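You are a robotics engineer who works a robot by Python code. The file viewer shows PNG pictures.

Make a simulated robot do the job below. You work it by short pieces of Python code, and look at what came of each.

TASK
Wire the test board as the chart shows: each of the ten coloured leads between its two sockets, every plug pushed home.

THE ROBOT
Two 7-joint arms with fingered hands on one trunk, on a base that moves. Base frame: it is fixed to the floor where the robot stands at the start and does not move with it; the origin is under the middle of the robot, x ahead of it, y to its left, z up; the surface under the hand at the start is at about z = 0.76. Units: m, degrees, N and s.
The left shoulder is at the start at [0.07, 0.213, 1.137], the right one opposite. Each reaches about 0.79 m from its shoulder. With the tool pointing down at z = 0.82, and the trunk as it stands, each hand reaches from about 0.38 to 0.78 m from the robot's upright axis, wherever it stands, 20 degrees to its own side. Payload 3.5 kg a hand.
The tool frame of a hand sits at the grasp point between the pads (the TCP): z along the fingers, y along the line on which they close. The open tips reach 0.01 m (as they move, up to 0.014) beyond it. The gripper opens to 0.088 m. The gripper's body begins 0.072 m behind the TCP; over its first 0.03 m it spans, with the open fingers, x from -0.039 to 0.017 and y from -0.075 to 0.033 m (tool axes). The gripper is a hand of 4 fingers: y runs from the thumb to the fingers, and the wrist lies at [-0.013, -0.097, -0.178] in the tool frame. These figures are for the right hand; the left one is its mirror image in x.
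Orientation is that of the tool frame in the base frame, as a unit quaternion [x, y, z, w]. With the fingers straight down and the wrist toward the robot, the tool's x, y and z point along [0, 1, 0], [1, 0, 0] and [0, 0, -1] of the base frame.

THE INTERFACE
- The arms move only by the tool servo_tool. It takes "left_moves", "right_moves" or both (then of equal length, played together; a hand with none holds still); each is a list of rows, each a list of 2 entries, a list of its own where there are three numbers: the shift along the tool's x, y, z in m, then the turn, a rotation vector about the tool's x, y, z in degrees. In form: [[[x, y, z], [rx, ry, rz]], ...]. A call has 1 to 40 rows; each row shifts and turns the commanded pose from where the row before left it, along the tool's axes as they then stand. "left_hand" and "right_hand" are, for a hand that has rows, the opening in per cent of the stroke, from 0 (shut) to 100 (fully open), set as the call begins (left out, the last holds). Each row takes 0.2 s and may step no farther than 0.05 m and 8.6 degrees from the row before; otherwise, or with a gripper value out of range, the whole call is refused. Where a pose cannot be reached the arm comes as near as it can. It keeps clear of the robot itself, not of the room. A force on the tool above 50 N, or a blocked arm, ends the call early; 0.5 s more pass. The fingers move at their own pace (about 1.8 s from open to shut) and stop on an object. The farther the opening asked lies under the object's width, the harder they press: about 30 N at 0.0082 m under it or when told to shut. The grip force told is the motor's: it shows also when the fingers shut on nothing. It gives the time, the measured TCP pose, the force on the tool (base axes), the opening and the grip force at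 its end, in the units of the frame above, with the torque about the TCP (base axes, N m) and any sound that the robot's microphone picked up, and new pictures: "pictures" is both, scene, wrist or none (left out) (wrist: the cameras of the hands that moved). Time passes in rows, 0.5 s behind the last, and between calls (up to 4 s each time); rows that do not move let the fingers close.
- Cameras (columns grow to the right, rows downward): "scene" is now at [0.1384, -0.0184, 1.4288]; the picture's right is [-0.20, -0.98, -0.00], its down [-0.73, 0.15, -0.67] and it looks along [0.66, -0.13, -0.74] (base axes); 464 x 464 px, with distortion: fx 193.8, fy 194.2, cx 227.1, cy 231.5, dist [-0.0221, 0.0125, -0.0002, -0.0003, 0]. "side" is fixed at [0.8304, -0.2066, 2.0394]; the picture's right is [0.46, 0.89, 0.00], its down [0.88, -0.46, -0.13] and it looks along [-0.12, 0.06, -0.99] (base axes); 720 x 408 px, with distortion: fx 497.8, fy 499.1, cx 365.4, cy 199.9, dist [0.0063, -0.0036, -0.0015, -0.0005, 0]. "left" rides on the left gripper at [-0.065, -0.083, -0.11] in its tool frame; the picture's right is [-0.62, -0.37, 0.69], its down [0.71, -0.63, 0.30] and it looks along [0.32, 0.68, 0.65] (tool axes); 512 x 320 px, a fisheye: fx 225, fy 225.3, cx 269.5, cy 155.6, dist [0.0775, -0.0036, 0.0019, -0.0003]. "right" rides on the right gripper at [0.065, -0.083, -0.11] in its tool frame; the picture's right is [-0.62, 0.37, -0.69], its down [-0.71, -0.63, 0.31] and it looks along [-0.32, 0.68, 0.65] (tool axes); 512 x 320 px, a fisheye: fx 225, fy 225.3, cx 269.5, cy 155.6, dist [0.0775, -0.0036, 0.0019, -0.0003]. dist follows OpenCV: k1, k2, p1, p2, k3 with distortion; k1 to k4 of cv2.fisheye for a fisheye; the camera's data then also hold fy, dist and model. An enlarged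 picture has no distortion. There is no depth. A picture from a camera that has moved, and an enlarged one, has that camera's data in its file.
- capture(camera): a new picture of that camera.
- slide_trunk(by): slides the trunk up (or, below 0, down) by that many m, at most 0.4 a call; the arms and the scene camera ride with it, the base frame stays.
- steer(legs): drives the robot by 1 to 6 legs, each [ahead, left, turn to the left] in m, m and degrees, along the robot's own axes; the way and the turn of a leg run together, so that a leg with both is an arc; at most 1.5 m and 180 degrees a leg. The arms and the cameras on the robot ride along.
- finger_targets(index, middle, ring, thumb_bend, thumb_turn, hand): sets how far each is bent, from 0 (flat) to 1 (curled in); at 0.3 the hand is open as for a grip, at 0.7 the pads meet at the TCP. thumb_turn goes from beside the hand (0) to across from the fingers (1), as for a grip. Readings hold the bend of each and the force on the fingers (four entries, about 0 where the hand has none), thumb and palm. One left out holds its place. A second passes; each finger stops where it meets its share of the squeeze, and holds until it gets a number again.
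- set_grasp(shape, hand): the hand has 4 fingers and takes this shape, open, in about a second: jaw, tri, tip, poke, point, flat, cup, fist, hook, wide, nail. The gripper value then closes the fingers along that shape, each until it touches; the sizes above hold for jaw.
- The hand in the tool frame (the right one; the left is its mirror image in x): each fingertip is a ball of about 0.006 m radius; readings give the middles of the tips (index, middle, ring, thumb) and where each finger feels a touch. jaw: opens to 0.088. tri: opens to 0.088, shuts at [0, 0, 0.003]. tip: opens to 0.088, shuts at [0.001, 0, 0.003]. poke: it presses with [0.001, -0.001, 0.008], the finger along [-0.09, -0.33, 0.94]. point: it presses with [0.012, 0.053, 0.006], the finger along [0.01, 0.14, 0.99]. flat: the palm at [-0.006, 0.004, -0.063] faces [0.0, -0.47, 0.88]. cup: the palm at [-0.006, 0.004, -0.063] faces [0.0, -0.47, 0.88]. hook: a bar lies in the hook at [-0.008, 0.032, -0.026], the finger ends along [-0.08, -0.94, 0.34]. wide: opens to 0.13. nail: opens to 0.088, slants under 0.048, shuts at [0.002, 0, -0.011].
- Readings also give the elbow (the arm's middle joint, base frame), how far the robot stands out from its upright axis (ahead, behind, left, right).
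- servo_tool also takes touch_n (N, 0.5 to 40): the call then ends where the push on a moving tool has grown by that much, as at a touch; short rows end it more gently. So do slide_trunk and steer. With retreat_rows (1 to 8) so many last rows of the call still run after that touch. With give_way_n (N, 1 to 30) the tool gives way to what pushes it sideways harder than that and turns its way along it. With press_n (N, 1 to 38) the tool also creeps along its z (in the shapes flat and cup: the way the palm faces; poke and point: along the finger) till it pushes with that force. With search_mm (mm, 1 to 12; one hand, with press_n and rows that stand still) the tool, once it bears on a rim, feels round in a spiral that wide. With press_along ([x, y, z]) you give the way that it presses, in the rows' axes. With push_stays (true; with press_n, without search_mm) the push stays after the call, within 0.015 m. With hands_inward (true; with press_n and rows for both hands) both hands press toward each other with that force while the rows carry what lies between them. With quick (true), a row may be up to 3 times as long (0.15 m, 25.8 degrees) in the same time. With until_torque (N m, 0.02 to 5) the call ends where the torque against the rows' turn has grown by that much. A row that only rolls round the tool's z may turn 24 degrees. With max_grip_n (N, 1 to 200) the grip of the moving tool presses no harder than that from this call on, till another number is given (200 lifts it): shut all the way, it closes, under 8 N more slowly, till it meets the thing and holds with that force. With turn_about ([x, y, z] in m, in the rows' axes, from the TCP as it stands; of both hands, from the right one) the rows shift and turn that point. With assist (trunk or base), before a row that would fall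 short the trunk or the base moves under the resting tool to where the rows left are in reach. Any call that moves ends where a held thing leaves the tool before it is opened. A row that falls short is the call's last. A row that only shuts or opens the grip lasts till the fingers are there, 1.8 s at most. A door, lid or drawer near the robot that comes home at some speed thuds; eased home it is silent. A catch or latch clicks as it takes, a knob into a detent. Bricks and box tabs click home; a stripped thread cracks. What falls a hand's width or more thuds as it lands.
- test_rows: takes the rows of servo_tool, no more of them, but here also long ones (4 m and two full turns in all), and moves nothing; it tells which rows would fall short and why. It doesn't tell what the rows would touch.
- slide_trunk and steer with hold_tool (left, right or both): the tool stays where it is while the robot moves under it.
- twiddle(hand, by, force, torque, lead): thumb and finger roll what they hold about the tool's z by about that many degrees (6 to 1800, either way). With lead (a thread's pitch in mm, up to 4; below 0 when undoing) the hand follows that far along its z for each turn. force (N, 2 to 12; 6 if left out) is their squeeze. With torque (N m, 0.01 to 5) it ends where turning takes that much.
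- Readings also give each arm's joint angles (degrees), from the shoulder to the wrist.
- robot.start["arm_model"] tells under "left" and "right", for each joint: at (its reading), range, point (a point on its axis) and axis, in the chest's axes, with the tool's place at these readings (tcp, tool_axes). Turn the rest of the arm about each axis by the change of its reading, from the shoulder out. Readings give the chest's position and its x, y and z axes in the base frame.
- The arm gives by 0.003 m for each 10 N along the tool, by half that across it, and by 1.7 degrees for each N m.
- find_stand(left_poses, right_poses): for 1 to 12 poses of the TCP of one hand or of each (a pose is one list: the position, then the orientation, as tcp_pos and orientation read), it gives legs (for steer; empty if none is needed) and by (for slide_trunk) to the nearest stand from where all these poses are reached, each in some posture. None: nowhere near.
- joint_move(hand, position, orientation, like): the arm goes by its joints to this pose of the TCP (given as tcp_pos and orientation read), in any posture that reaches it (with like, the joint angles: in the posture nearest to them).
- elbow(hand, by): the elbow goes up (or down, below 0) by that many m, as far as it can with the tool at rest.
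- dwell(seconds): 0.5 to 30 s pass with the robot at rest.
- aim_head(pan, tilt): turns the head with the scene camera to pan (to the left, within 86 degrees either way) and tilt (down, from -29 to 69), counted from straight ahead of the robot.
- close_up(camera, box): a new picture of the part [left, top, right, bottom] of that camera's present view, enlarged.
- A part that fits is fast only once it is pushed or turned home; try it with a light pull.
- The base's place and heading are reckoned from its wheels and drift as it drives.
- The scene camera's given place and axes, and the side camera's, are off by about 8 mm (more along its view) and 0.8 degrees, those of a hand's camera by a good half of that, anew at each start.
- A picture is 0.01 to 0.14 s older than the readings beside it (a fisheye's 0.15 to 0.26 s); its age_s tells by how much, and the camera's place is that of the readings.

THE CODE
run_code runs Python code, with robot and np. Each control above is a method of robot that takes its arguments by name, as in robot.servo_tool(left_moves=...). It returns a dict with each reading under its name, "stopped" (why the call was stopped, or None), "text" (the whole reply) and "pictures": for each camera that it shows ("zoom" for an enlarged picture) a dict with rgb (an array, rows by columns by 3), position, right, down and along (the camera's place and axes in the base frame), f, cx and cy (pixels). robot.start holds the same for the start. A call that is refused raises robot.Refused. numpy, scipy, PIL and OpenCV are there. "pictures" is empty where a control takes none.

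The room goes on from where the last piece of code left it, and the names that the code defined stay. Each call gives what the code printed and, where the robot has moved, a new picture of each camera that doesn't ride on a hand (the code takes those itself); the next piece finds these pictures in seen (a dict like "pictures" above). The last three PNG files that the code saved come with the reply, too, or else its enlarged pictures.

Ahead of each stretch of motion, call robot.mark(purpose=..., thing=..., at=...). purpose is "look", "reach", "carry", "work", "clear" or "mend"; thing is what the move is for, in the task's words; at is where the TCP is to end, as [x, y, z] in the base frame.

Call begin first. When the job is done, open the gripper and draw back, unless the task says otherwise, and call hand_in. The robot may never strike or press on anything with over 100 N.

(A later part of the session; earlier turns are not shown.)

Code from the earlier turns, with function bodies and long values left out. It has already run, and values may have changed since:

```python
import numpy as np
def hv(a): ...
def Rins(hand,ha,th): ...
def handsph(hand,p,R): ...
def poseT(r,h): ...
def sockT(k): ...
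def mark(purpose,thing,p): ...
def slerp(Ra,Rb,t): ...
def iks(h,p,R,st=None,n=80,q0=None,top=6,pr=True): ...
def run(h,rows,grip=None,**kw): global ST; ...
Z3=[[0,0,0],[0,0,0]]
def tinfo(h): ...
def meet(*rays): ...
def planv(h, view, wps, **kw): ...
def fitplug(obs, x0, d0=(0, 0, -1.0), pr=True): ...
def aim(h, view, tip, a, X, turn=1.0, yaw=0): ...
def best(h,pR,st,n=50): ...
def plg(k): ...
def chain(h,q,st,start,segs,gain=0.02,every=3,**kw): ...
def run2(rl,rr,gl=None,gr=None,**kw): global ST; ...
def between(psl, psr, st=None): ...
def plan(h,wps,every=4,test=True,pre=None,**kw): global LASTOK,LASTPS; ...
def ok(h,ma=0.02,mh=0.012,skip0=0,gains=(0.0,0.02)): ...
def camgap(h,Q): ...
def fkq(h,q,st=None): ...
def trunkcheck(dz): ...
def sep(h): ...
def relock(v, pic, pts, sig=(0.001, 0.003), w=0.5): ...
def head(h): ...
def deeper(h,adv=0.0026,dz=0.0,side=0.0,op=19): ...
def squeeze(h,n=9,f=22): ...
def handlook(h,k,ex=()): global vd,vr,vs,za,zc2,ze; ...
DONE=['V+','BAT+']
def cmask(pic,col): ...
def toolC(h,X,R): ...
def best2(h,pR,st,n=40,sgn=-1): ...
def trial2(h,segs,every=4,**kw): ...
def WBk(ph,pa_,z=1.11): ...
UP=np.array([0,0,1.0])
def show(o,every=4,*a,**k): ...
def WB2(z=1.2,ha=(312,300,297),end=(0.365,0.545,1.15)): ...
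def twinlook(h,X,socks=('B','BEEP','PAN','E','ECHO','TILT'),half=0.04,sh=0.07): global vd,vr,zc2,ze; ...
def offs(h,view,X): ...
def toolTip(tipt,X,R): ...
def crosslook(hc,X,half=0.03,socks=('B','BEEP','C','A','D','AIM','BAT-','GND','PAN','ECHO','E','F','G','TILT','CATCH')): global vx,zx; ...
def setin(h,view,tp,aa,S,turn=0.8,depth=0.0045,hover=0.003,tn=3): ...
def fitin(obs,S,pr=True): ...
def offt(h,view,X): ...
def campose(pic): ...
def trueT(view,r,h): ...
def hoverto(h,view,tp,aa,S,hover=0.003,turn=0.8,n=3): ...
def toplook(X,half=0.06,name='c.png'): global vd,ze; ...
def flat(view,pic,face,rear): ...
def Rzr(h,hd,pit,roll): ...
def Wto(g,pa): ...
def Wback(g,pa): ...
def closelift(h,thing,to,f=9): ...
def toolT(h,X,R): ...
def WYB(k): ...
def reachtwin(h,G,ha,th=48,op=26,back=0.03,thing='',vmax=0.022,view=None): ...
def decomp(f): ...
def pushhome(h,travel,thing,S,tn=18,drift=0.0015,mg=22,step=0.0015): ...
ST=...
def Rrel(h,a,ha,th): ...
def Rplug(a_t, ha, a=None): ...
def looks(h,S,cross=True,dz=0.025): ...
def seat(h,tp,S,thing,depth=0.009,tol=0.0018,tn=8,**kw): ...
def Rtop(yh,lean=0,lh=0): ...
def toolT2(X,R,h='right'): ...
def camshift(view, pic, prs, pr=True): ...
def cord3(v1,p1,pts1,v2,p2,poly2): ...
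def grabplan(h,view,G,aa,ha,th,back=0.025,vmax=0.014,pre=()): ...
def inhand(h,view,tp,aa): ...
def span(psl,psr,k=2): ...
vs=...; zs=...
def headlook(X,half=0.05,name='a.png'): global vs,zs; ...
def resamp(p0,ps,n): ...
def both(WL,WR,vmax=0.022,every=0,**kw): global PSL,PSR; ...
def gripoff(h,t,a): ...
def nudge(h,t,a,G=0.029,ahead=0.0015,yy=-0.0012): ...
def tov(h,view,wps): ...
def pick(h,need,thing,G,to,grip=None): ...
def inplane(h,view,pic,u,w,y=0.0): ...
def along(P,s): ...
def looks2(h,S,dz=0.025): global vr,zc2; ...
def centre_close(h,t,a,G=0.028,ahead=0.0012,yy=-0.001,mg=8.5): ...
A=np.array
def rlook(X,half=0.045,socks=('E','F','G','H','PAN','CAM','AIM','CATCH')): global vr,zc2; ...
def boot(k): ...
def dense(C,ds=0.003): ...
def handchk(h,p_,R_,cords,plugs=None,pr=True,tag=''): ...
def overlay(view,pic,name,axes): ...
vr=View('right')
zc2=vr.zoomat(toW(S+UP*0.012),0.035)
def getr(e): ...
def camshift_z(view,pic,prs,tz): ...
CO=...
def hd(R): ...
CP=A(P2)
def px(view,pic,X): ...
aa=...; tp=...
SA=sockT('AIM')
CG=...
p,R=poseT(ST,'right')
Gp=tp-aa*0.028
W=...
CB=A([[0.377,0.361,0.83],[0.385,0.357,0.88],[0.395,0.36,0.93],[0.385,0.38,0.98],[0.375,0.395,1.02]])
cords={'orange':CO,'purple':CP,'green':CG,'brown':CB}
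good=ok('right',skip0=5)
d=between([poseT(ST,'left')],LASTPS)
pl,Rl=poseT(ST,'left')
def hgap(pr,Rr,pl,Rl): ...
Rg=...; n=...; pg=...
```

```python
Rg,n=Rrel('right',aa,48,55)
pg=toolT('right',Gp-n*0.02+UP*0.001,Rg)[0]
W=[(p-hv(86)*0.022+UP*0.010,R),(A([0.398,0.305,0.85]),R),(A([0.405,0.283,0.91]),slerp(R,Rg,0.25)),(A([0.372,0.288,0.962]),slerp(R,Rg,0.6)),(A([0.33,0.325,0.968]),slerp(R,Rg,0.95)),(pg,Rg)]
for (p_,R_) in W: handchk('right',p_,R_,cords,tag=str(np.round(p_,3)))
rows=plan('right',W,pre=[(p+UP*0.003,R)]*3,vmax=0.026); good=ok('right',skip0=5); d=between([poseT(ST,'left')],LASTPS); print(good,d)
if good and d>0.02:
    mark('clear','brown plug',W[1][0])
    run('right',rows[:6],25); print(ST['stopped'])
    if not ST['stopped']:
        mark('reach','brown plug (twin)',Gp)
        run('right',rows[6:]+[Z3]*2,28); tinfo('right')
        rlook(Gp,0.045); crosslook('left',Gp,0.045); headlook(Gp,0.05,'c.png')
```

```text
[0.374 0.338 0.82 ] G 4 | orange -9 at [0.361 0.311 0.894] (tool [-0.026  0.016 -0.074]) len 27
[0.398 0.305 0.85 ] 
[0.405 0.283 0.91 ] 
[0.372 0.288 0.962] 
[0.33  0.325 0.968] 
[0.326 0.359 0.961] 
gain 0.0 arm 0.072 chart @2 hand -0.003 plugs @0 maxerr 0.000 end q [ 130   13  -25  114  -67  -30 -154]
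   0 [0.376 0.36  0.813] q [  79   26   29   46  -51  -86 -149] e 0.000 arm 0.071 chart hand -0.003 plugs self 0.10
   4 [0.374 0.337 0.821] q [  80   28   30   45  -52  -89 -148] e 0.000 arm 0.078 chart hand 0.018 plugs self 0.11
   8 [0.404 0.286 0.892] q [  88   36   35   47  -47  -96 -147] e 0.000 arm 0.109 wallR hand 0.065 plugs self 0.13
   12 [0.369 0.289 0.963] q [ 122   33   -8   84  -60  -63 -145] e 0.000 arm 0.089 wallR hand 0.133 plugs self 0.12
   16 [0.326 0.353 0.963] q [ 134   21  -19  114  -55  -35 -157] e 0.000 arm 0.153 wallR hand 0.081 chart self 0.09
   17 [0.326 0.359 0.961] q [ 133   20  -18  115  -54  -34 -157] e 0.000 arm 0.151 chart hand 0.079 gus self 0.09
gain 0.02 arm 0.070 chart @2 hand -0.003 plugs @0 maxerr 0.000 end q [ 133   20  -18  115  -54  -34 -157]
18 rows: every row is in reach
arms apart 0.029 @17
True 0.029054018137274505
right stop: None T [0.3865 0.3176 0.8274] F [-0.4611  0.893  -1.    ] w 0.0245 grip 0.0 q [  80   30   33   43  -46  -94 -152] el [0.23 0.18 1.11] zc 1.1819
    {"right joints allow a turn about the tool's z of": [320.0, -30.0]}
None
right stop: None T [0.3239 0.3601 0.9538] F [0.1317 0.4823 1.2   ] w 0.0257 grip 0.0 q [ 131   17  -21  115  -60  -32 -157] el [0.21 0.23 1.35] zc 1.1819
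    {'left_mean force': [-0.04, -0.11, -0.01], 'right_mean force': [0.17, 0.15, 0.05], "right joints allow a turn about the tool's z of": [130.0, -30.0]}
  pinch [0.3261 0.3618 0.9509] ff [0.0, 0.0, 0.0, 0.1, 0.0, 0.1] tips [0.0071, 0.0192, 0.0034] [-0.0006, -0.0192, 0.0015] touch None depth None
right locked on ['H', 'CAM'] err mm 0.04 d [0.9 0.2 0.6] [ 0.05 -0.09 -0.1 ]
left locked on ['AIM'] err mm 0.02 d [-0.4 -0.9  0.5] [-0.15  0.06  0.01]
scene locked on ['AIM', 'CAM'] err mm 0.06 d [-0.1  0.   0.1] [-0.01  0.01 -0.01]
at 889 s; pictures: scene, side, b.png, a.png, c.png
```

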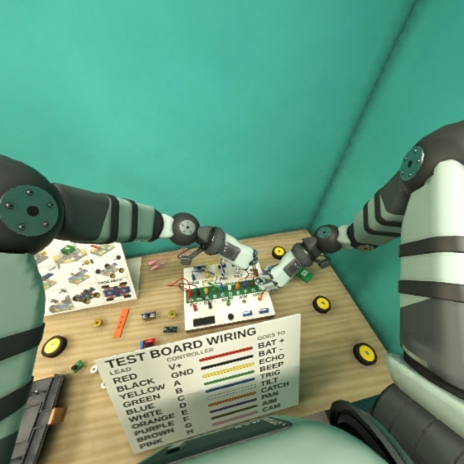

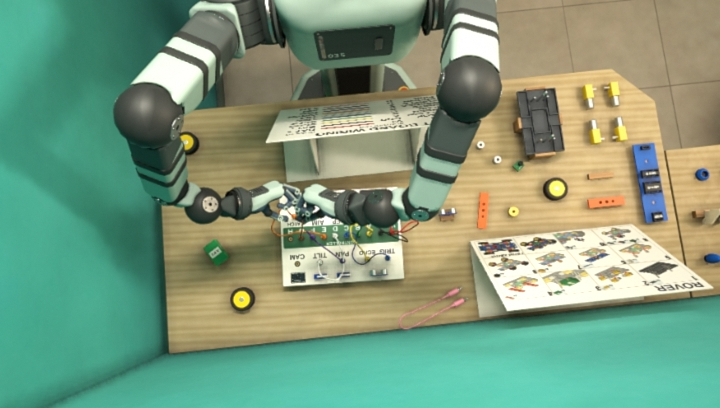

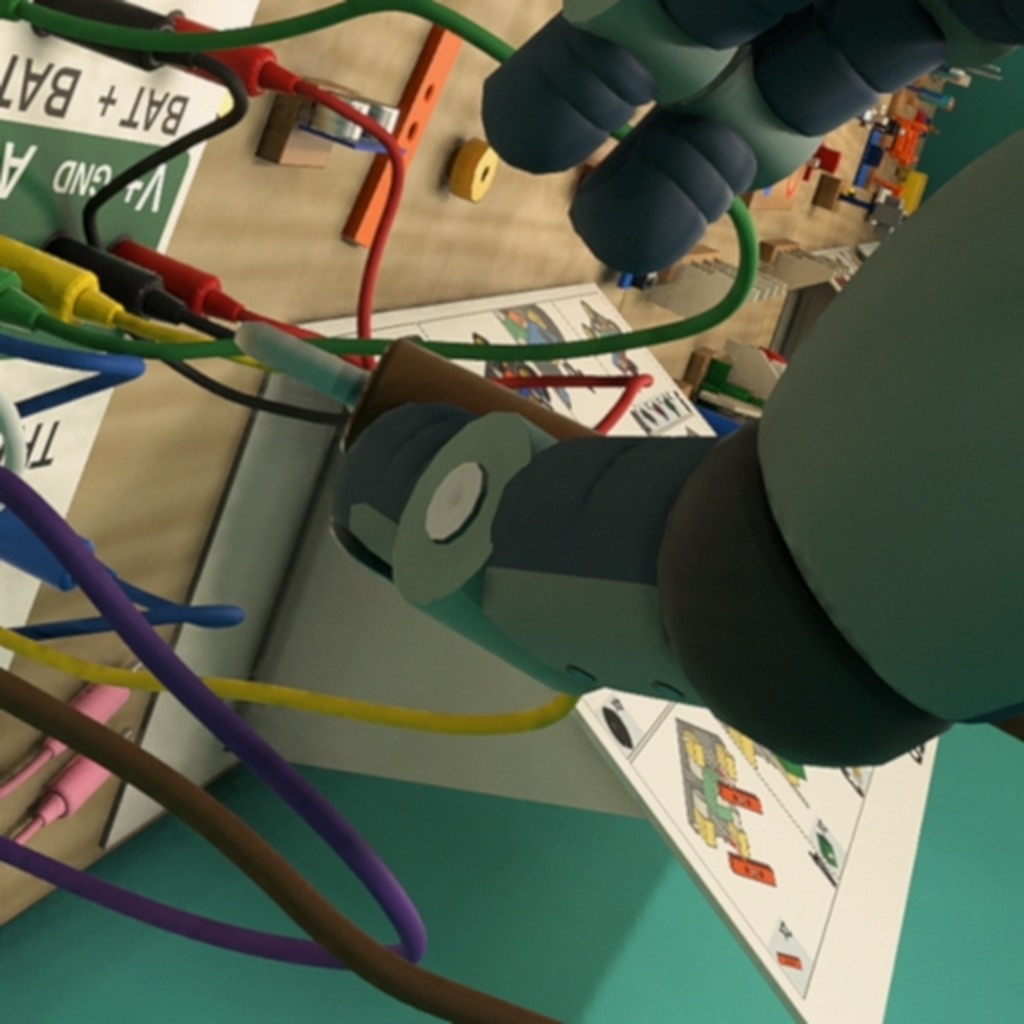

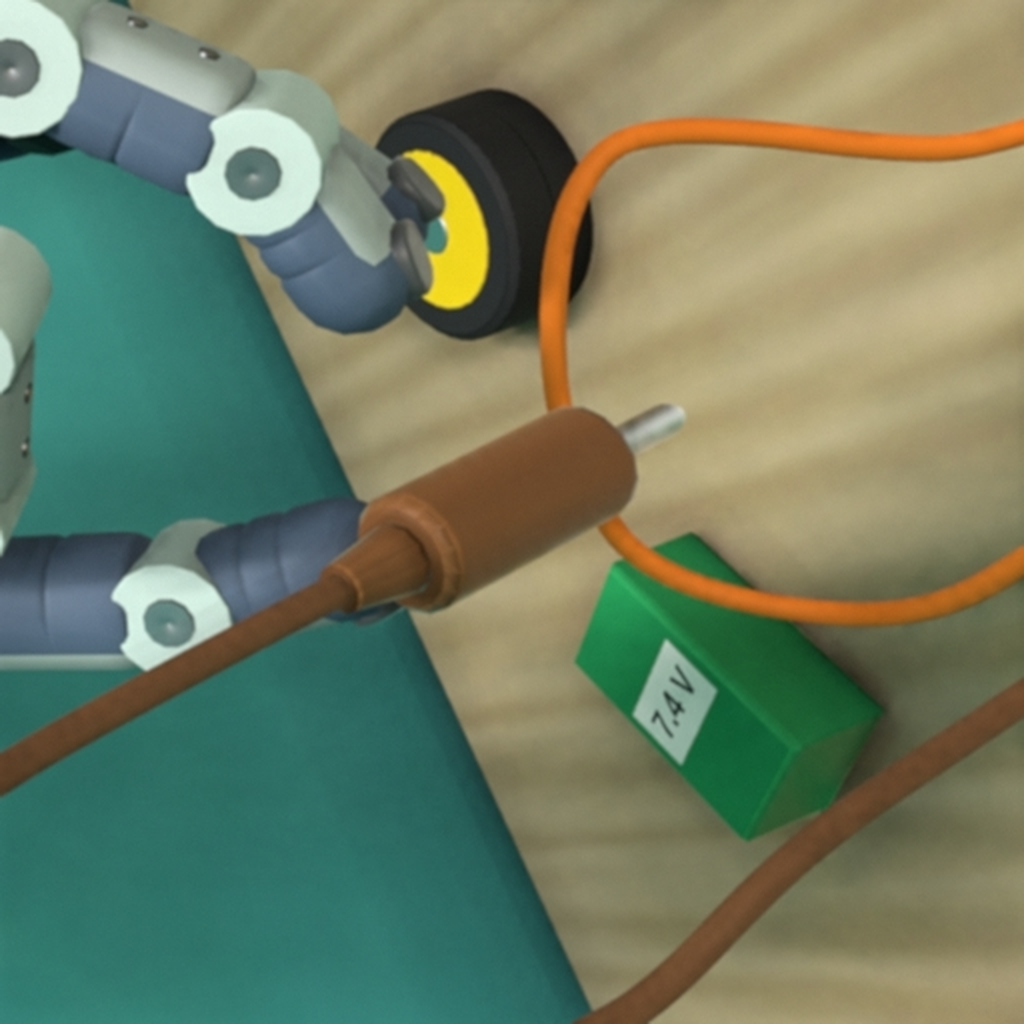

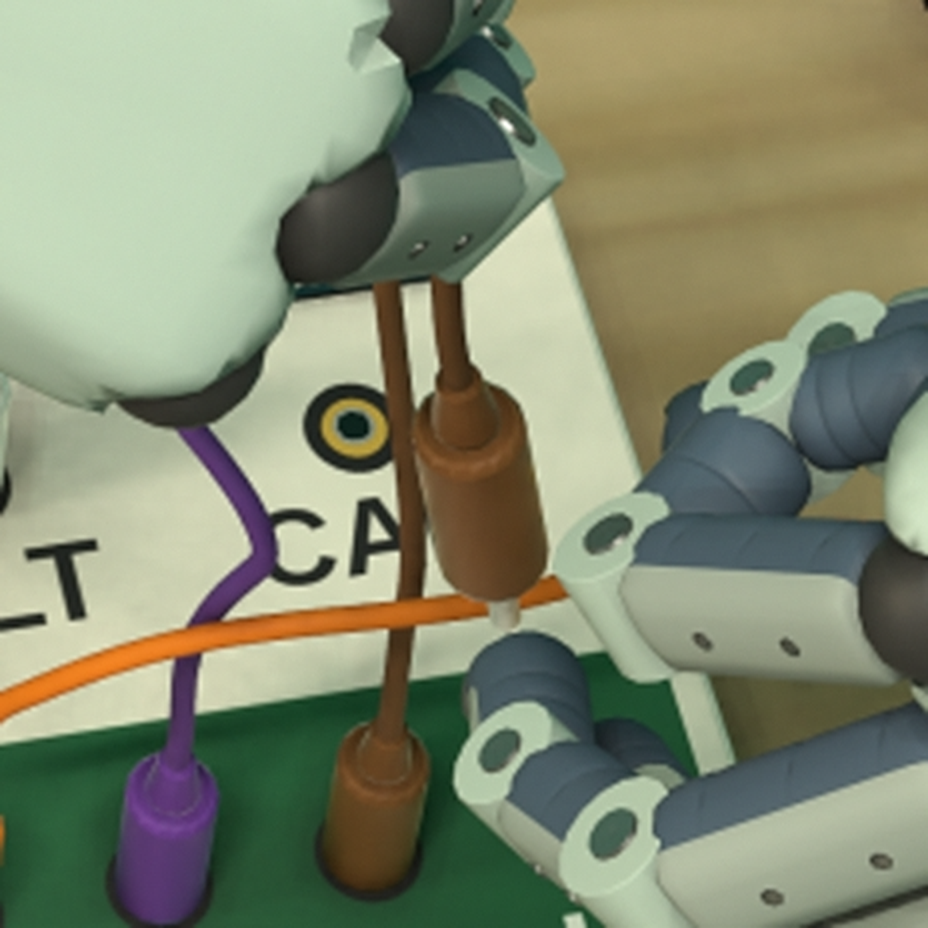

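```python
tp,aa=fitplug([(vs,zs,'tip',507,628),(vs,zs,'boot',456,382),(vs,zs,'rear',468,435),(vr,zc2,'tip',238,335),(vr,zc2,'face',380,396),(vx,zx,'tip',683,413),(vx,zx,'boot',340,590),(vx,zx,'rear',410,553)],tp)
t,a,Rt=inhand('right',vr,tp,aa); gripoff('right',t,a)
Rg,n=Rrel('right',aa,48,55); Gp=tp-aa*0.028
rows=planv('right',vr,[toolT('right',Gp+n*0.0032-Rg[:,1]*0.0003,Rg)],vmax=0.008)
print(hgap(*LASTPS[-1],*poseT(ST,'left')))
if LASTOK:
    run('right',rows+[Z3]*2,28); tinfo('right')
    rlook(Gp,0.035); crosslook('left',Gp,0.035); headlook(Gp,0.04,'c.png')
```

```text
plug tip [0.339  0.3692 0.927 ] dir [-0.092 -0.191 -0.977] tilt 12.3 heading -116 max res mm 0.80
in tool [ 0.0083 -0.0026  0.0307] [ 0.8206 -0.0033  0.5714] th 55.2
along 23.0 mm; tripod is ahead of the axis by -17.7, toward the fingers by 2.2
gain 0.0 arm 0.147 chart @0 hand 0.076 gus @0 maxerr 0.000 end q [ 130   16  -17  111  -59  -31 -153]
   0 [0.325 0.361 0.954] q [ 131   18  -19  114  -58  -32 -157] e 0.000 arm 0.147 chart hand 0.076 gus self 0.09
   4 [0.34  0.374 0.955] q [ 131   20  -14  112  -53  -32 -154] e 0.000 arm 0.151 chart hand 0.082 gus self 0.09
   4 [0.34  0.374 0.955] q [ 131   20  -14  112  -53  -32 -154] e 0.000 arm 0.151 chart hand 0.082 gus self 0.09
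gain 0.02 arm 0.147 chart @0 hand 0.076 gus @0 maxerr 0.000 end q [ 131   20  -14  112  -53  -32 -154]
5 rows: every row is in reach
(np.float64(0.0152), array([-0.026,  0.018, -0.07 ]), np.float64(0.012), array([-0.001,  0.022, -0.012]), np.float64(0.007))
right stop: None T [0.3416 0.3734 0.9548] F [ 0.0911 -0.5017  0.6   ] w 0.0257 grip 0.0 q [ 131   16  -18  112  -59  -30 -153] el [0.21 0.23 1.34] zc 1.1819
    {'left_mean force': [-0.05, -0.17, 0.03], 'right_mean force': [-0.01, 0.22, 0.08], "right joints allow a turn about the tool's z of": [140.0, -30.0]}
  pinch [0.3438 0.3751 0.9519] ff [0.0, 0.0, 0.0, 0.0, 0.1, 0.1] tips [0.0071, 0.0192, 0.0034] [-0.0006, -0.0192, 0.0015] touch None depth None
right locked on ['H', 'CAM', 'AIM'] err mm 0.07 d [ 1.9  0.2 -0.3] [ 0.05 -0.01 -0.08]
left locked on ['AIM'] err mm 0.02 d [-0.5 -0.8  0.5] [-0.14  0.08 -0.  ]
scene locked on ['AIM'] err mm 0.01 d [-0.1 -0.  -0. ] [-0.01  0.02 -0.01]
at 891 s; pictures: scene, side, b.png, a.png, c.png
```

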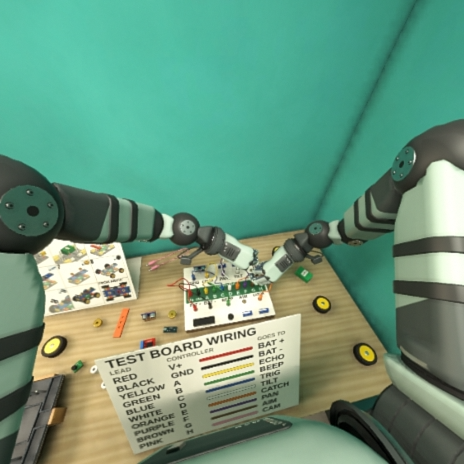

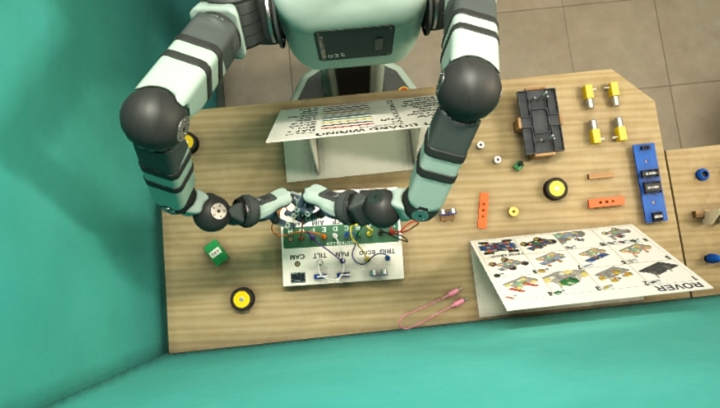

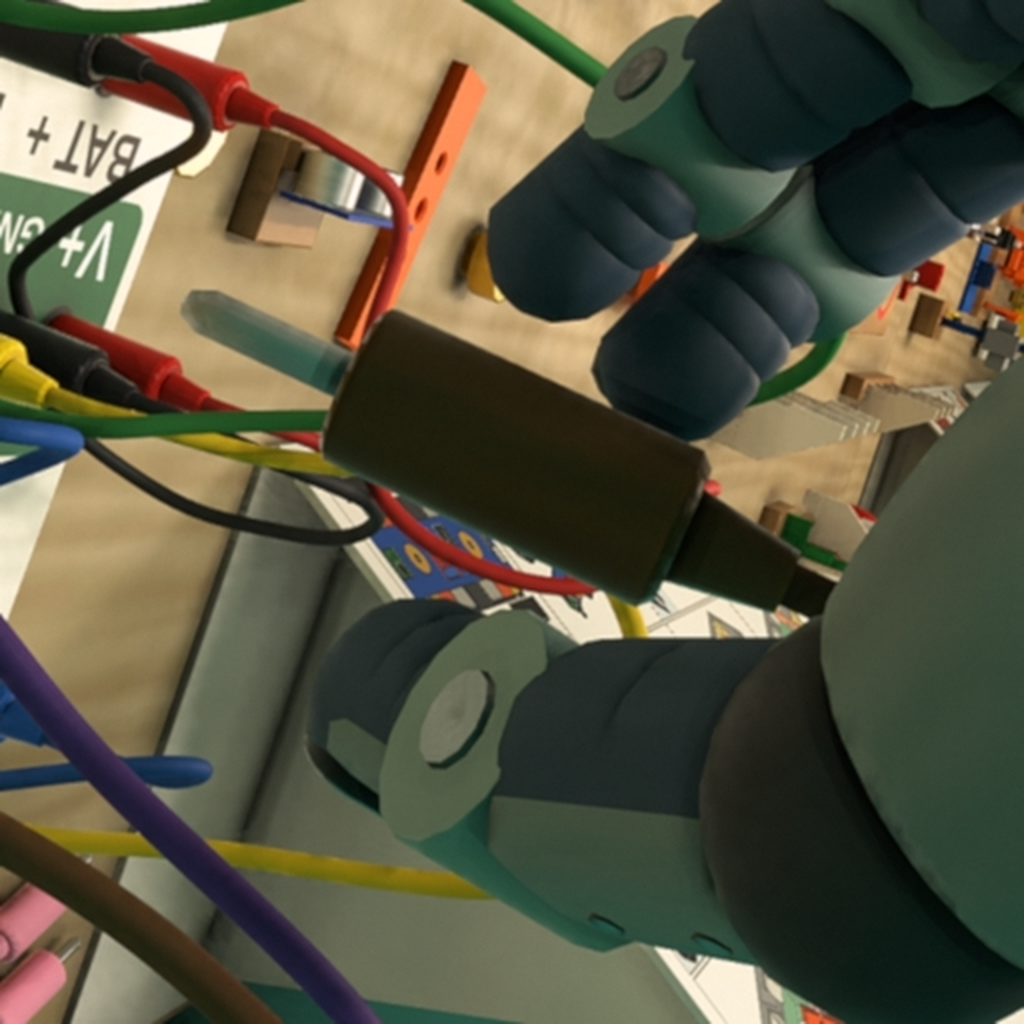

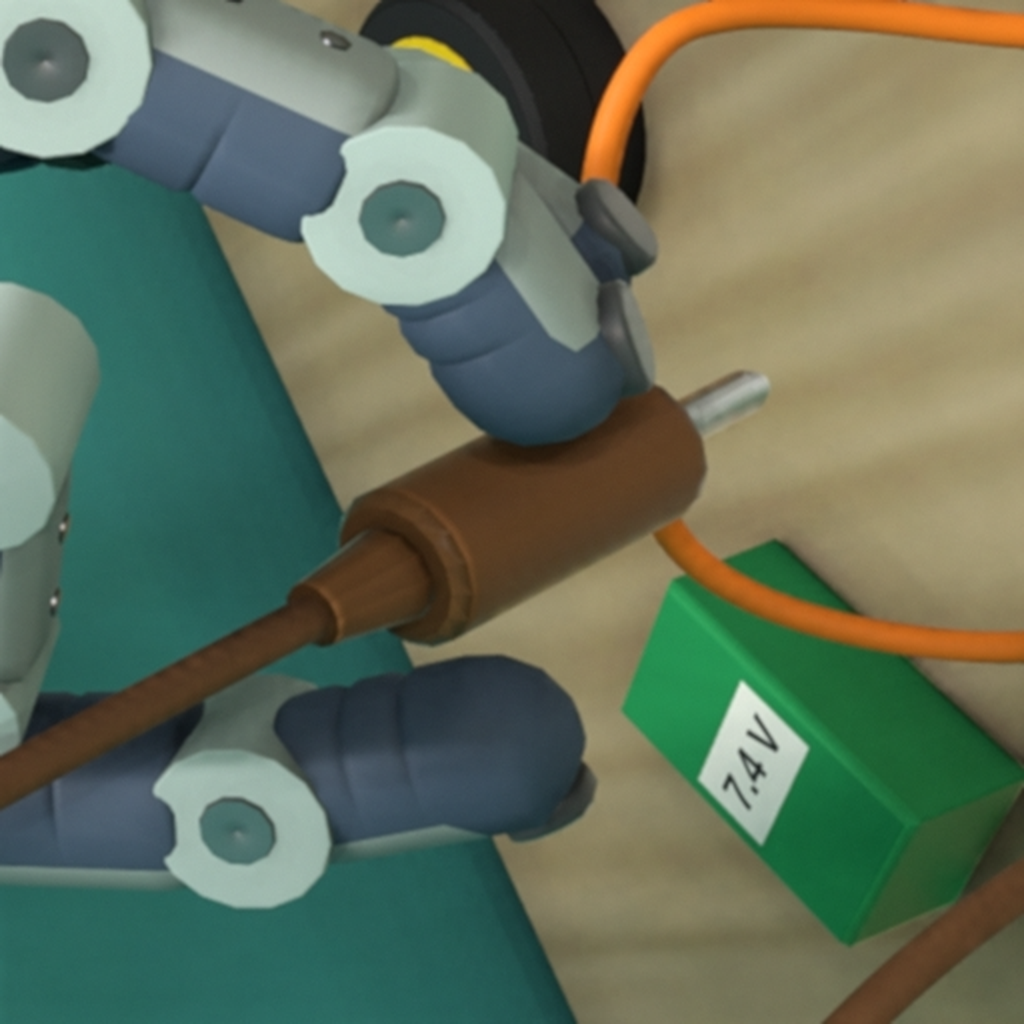

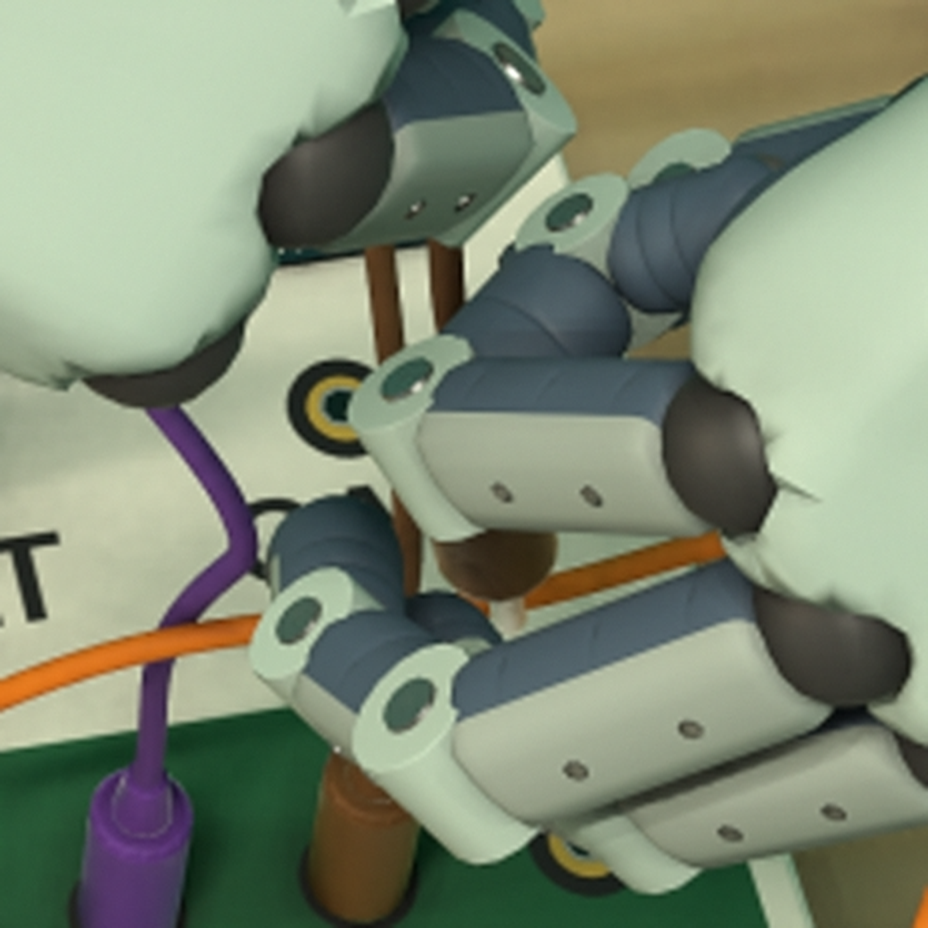

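```python
tp,aa=fitplug([(vs,zs,'tip',511,636),(vr,zc2,'tip',184,305),(vr,zc2,'face',358,384),(vr,zc2,'rear',680,529),(vr,zc2,'boot',789,580),(vx,zx,'tip',766,382),(vx,zx,'boot',315,612),(vx,zx,'rear',408,563)],tp)
t,a,Rt=inhand('right',vr,tp,aa); s_,f_,y_=gripoff('right',t,a)
if 0.0024<f_<0.0045 and abs(y_)<0.0016:
    run('right',[Z3]*7,0,max_grip_n=8.5); tinfo('right')
    rlook(Gp,0.035); crosslook('left',Gp,0.035); headlook(Gp,0.04,'c.png')
```

```text
plug tip [0.339  0.3696 0.9272] dir [-0.088 -0.194 -0.977] tilt 12.3 heading -114 max res mm 0.77
in tool [0.0241 0.001  0.0161] [ 0.8149 -0.0071  0.5796] th 54.6
along 27.6 mm; tripod is ahead of the axis by 3.5, toward the fingers by -1.5
right stop: None T [0.3415 0.3736 0.9549] F [0.0755 0.3526 0.    ] w 0.008 grip 8.3 q [ 131   16  -18  112  -59  -30 -153] el [0.21 0.23 1.34] zc 1.1819
    {'left_mean force': [0.02, -0.13, -0.33], 'right_mean force': [-0.06, 0.15, 0.15], 'right_touch': [[0.0074, 0.0066, 0.0039], [-0.0056, 0.0042, 0.0009], None, [0.0006, -0.0061, 0.0017]], "right joints allow a turn about the tool's z of": [140.0, -30.0]}
  pinch [0.3437 0.3752 0.952 ] ff [3.7, 3.8, 0.0, 0.0, 7.3, 0.0] tips [0.0066, 0.0087, 0.0037] [-0.0001, -0.0108, 0.0018] touch [[0.0074, 0.0066, 0.0039], [-0.0056, 0.0042, 0.0009], None, [0.0006, -0.0061, 0.0017]] depth [0.0083, -0.0029, None, 0.0013]
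right locked on ['H', 'CAM', 'AIM'] err mm 0.07 d [ 2.1  0.2 -0.3] [ 0.05 -0.02 -0.09]
left locked on ['AIM'] err mm 0.02 d [-0.4 -0.9  0.5] [-0.15  0.08  0.  ]
scene locked on ['H', 'AIM', 'CAM'] err mm 0.10 d [-0. -0. -0.] [-0.    0.02 -0.04]
at 894 s; pictures: scene, side, b.png, a.png, c.png
```

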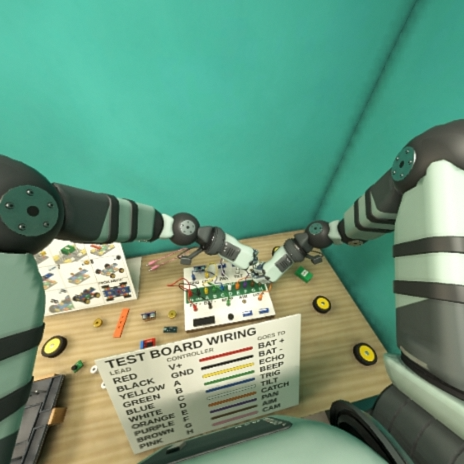

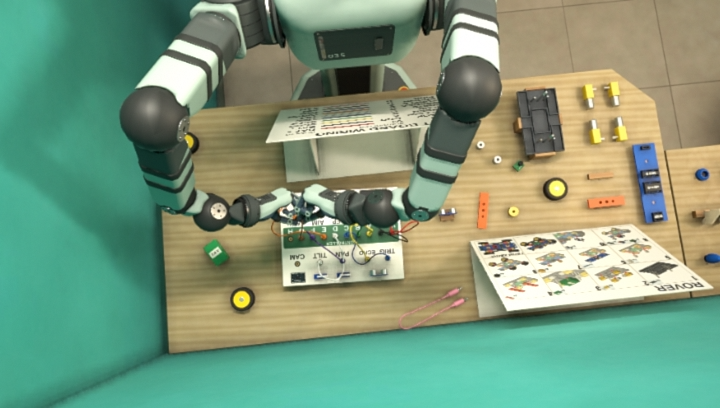

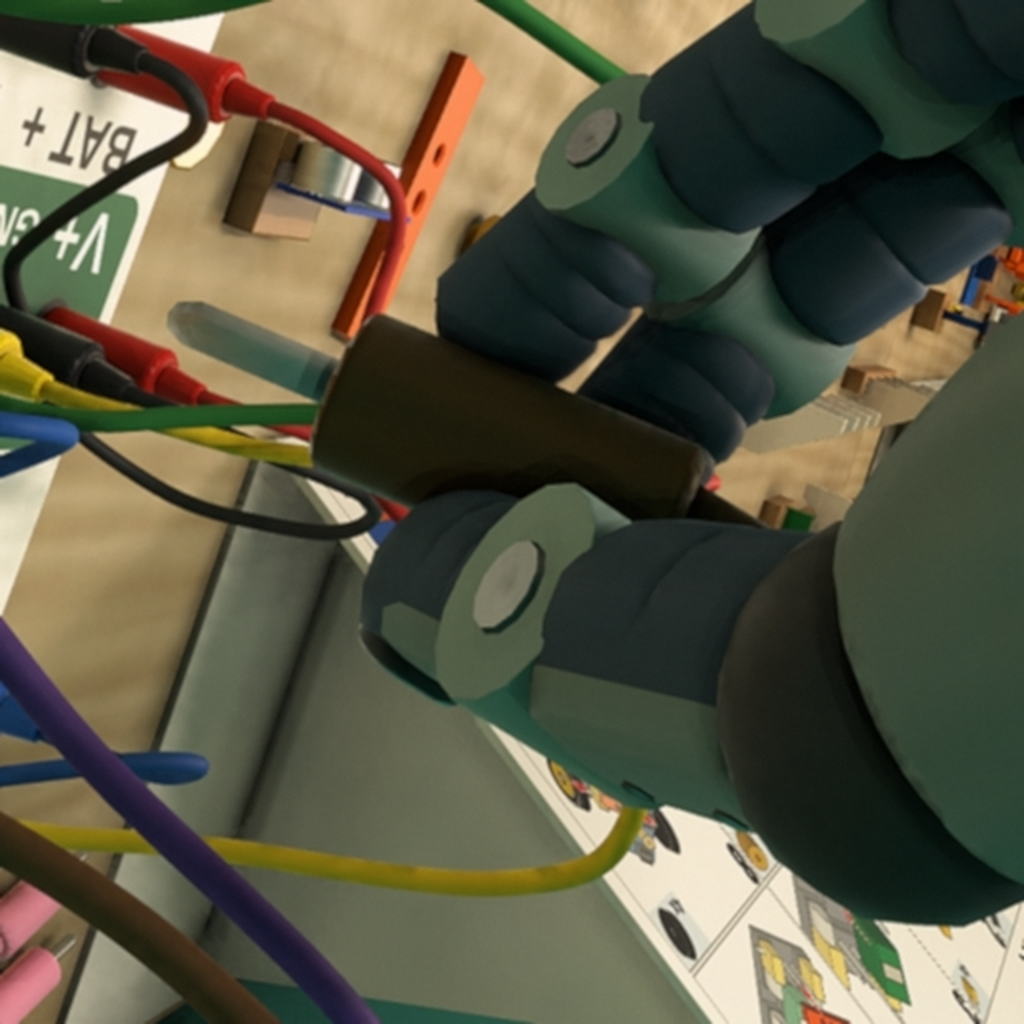

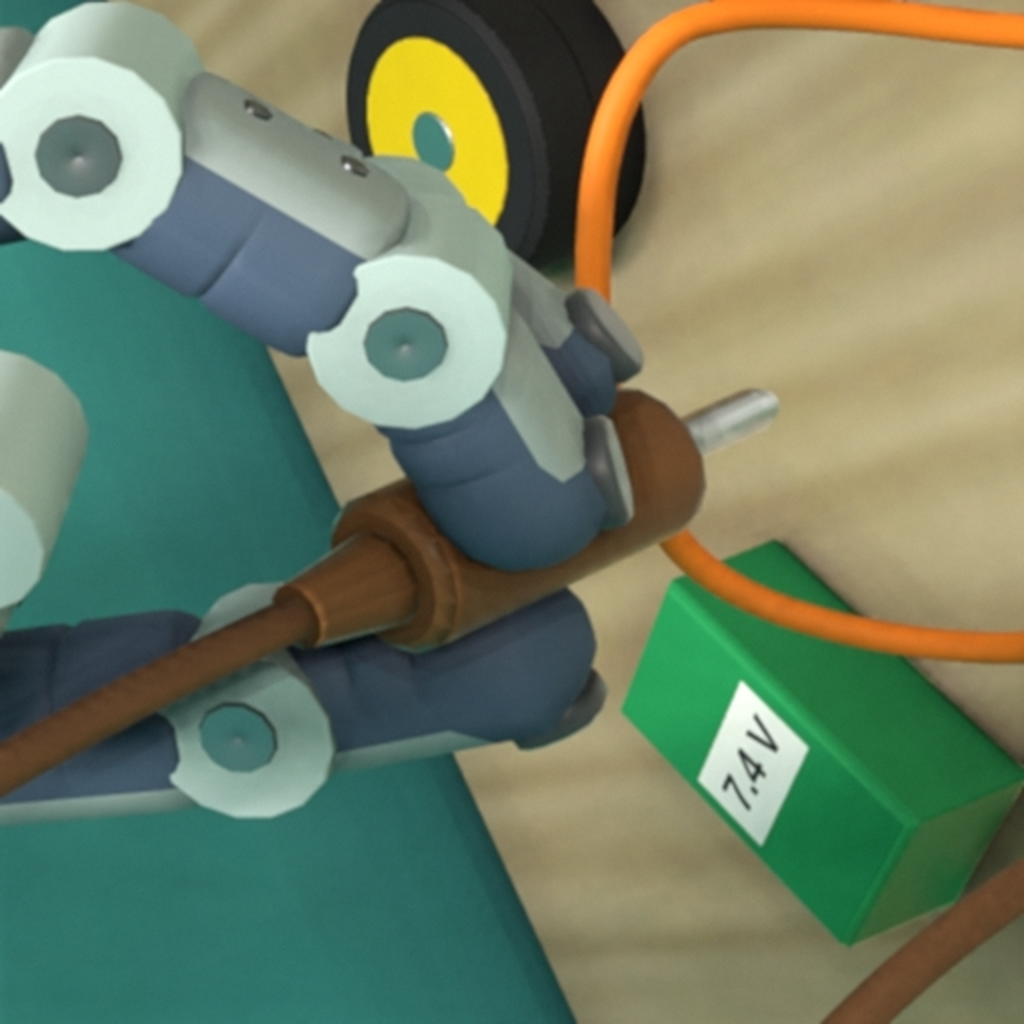

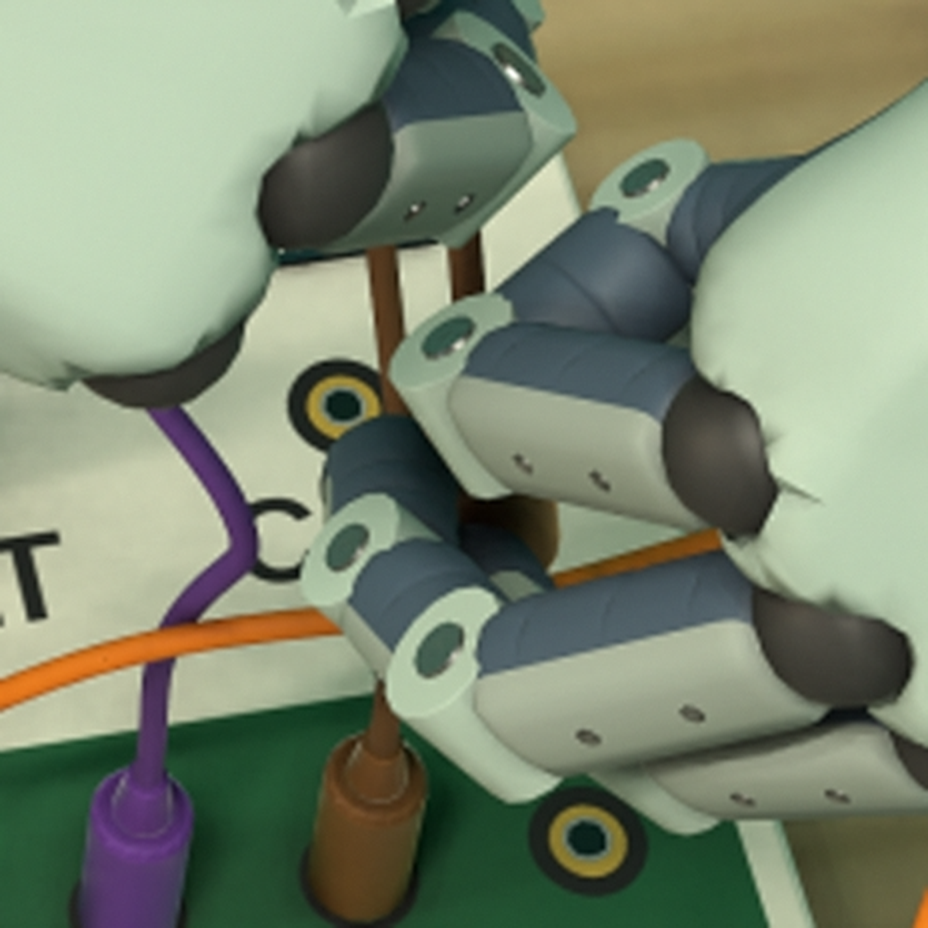

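```python
tp,aa=fitplug([(vr,zc2,'tip',169,318),(vr,zc2,'face',346,391),(vx,zx,'tip',776,400),(vx,zx,'boot',301,616),(vx,zx,'rear',398,569)],tp)
tR,aR,Rt=inhand('right',vr,tp,aa); gripoff('right',tR,aR)
pl,Rl=poseT(ST,'left')
rows=plan('left',[(pl-hv(304)*0.05+UP*0.002,Rl)],pre=[(pl,Rl)]*3,vmax=0.015)
if LASTOK:
    mark('clear','brown cord',LASTPS[-1][0])
    run('left',rows+[Z3],30); tinfo('left'); tinfo('right')
headlook(A([0.35,0.39,0.93]),0.11,'c.png'); crosslook('left',A([0.35,0.38,0.93]),0.11); rlook(Gp,0.035)
```

```text
plug tip [0.3408 0.3697 0.9267] dir [-0.049 -0.146 -0.988] tilt 8.9 heading -108 max res mm 0.35
in tool [ 0.0236 -0.0003  0.0175] [ 0.7768 -0.0034  0.6297] th 51.0
along 27.9 mm; tripod is ahead of the axis by 3.9, toward the fingers by -0.1
gain 0.0 arm 0.163 chart @8 hand 0.087 chart @8 maxerr 0.000 end q [ 136   -7   12  108  -57  -14 -127]
   0 [0.348 0.395 1.03 ] q [ 131   -9   19   96  -51  -16 -121] e 0.000 arm 0.166 chart hand 0.112 chart self 0.01
   4 [0.341 0.405 1.03 ] q [ 129    0   27  101  -40  -19 -128] e 0.000 arm 0.165 chart hand 0.106 chart self 0.03
   8 [0.32  0.436 1.032] q [ 130    9   31  111  -30  -20 -137] e 0.000 arm 0.163 chart hand 0.087 chart self 0.06
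   8 [0.32  0.436 1.032] q [ 130    9   31  111  -30  -20 -137] e 0.000 arm 0.163 chart hand 0.087 chart self 0.06
gain 0.02 arm 0.163 chart @8 hand 0.087 chart @8 maxerr 0.000 end q [ 130    9   31  111  -30  -20 -137]
9 rows: every row is in reach
left stop: None T [0.3198 0.4369 1.0318] F [ 0.2615  0.4262 -0.4   ] w 0.0274 grip 0.2 q [ 137   -7   12  109  -57  -13 -128] el [0.2  0.7  1.38] zc 1.1815
    {'right_touch': [[0.007, 0.0061, 0.0032], [-0.005, 0.005, 0.0006], None, [0.0006, -0.0056, 0.0014]], "left joints allow a turn about the tool's z of": [20.0, -120.0]}
  pinch [0.3217 0.4346 1.0291] ff [0.0, 0.0, 0.0, 0.1, 0.0, 0.0] tips [-0.0073, 0.0186, 0.0027] [-0.0013, -0.0199, 0.0019] touch None depth None
  pinch [0.3437 0.3752 0.9519] ff [3.7, 3.7, 0.0, 0.0, 7.4, 0.0] tips [0.0066, 0.0087, 0.0037] [-0.0001, -0.0108, 0.0018] touch [[0.007, 0.0061, 0.0032], [-0.005, 0.005, 0.0006], None, [0.0006, -0.0056, 0.0014]] depth [0.0075, -0.0027, None, 0.0011]
scene locked on ['CAM', 'H', 'AIM'] err mm 0.10 d [-0.  -0.  -0.1] [-0.    0.02 -0.02]
left locked on ['AIM', 'CAM'] err mm 0.33 d [ 0.4 -1.1  0.3] [-0.17 -0.04  0.02]
right locked on ['H', 'CAM', 'AIM'] err mm 0.09 d [ 2.3  0.2 -0.3] [ 0.05 -0.01 -0.07]
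at 896 s; pictures: scene, side, c.png, a.png, b.png
```

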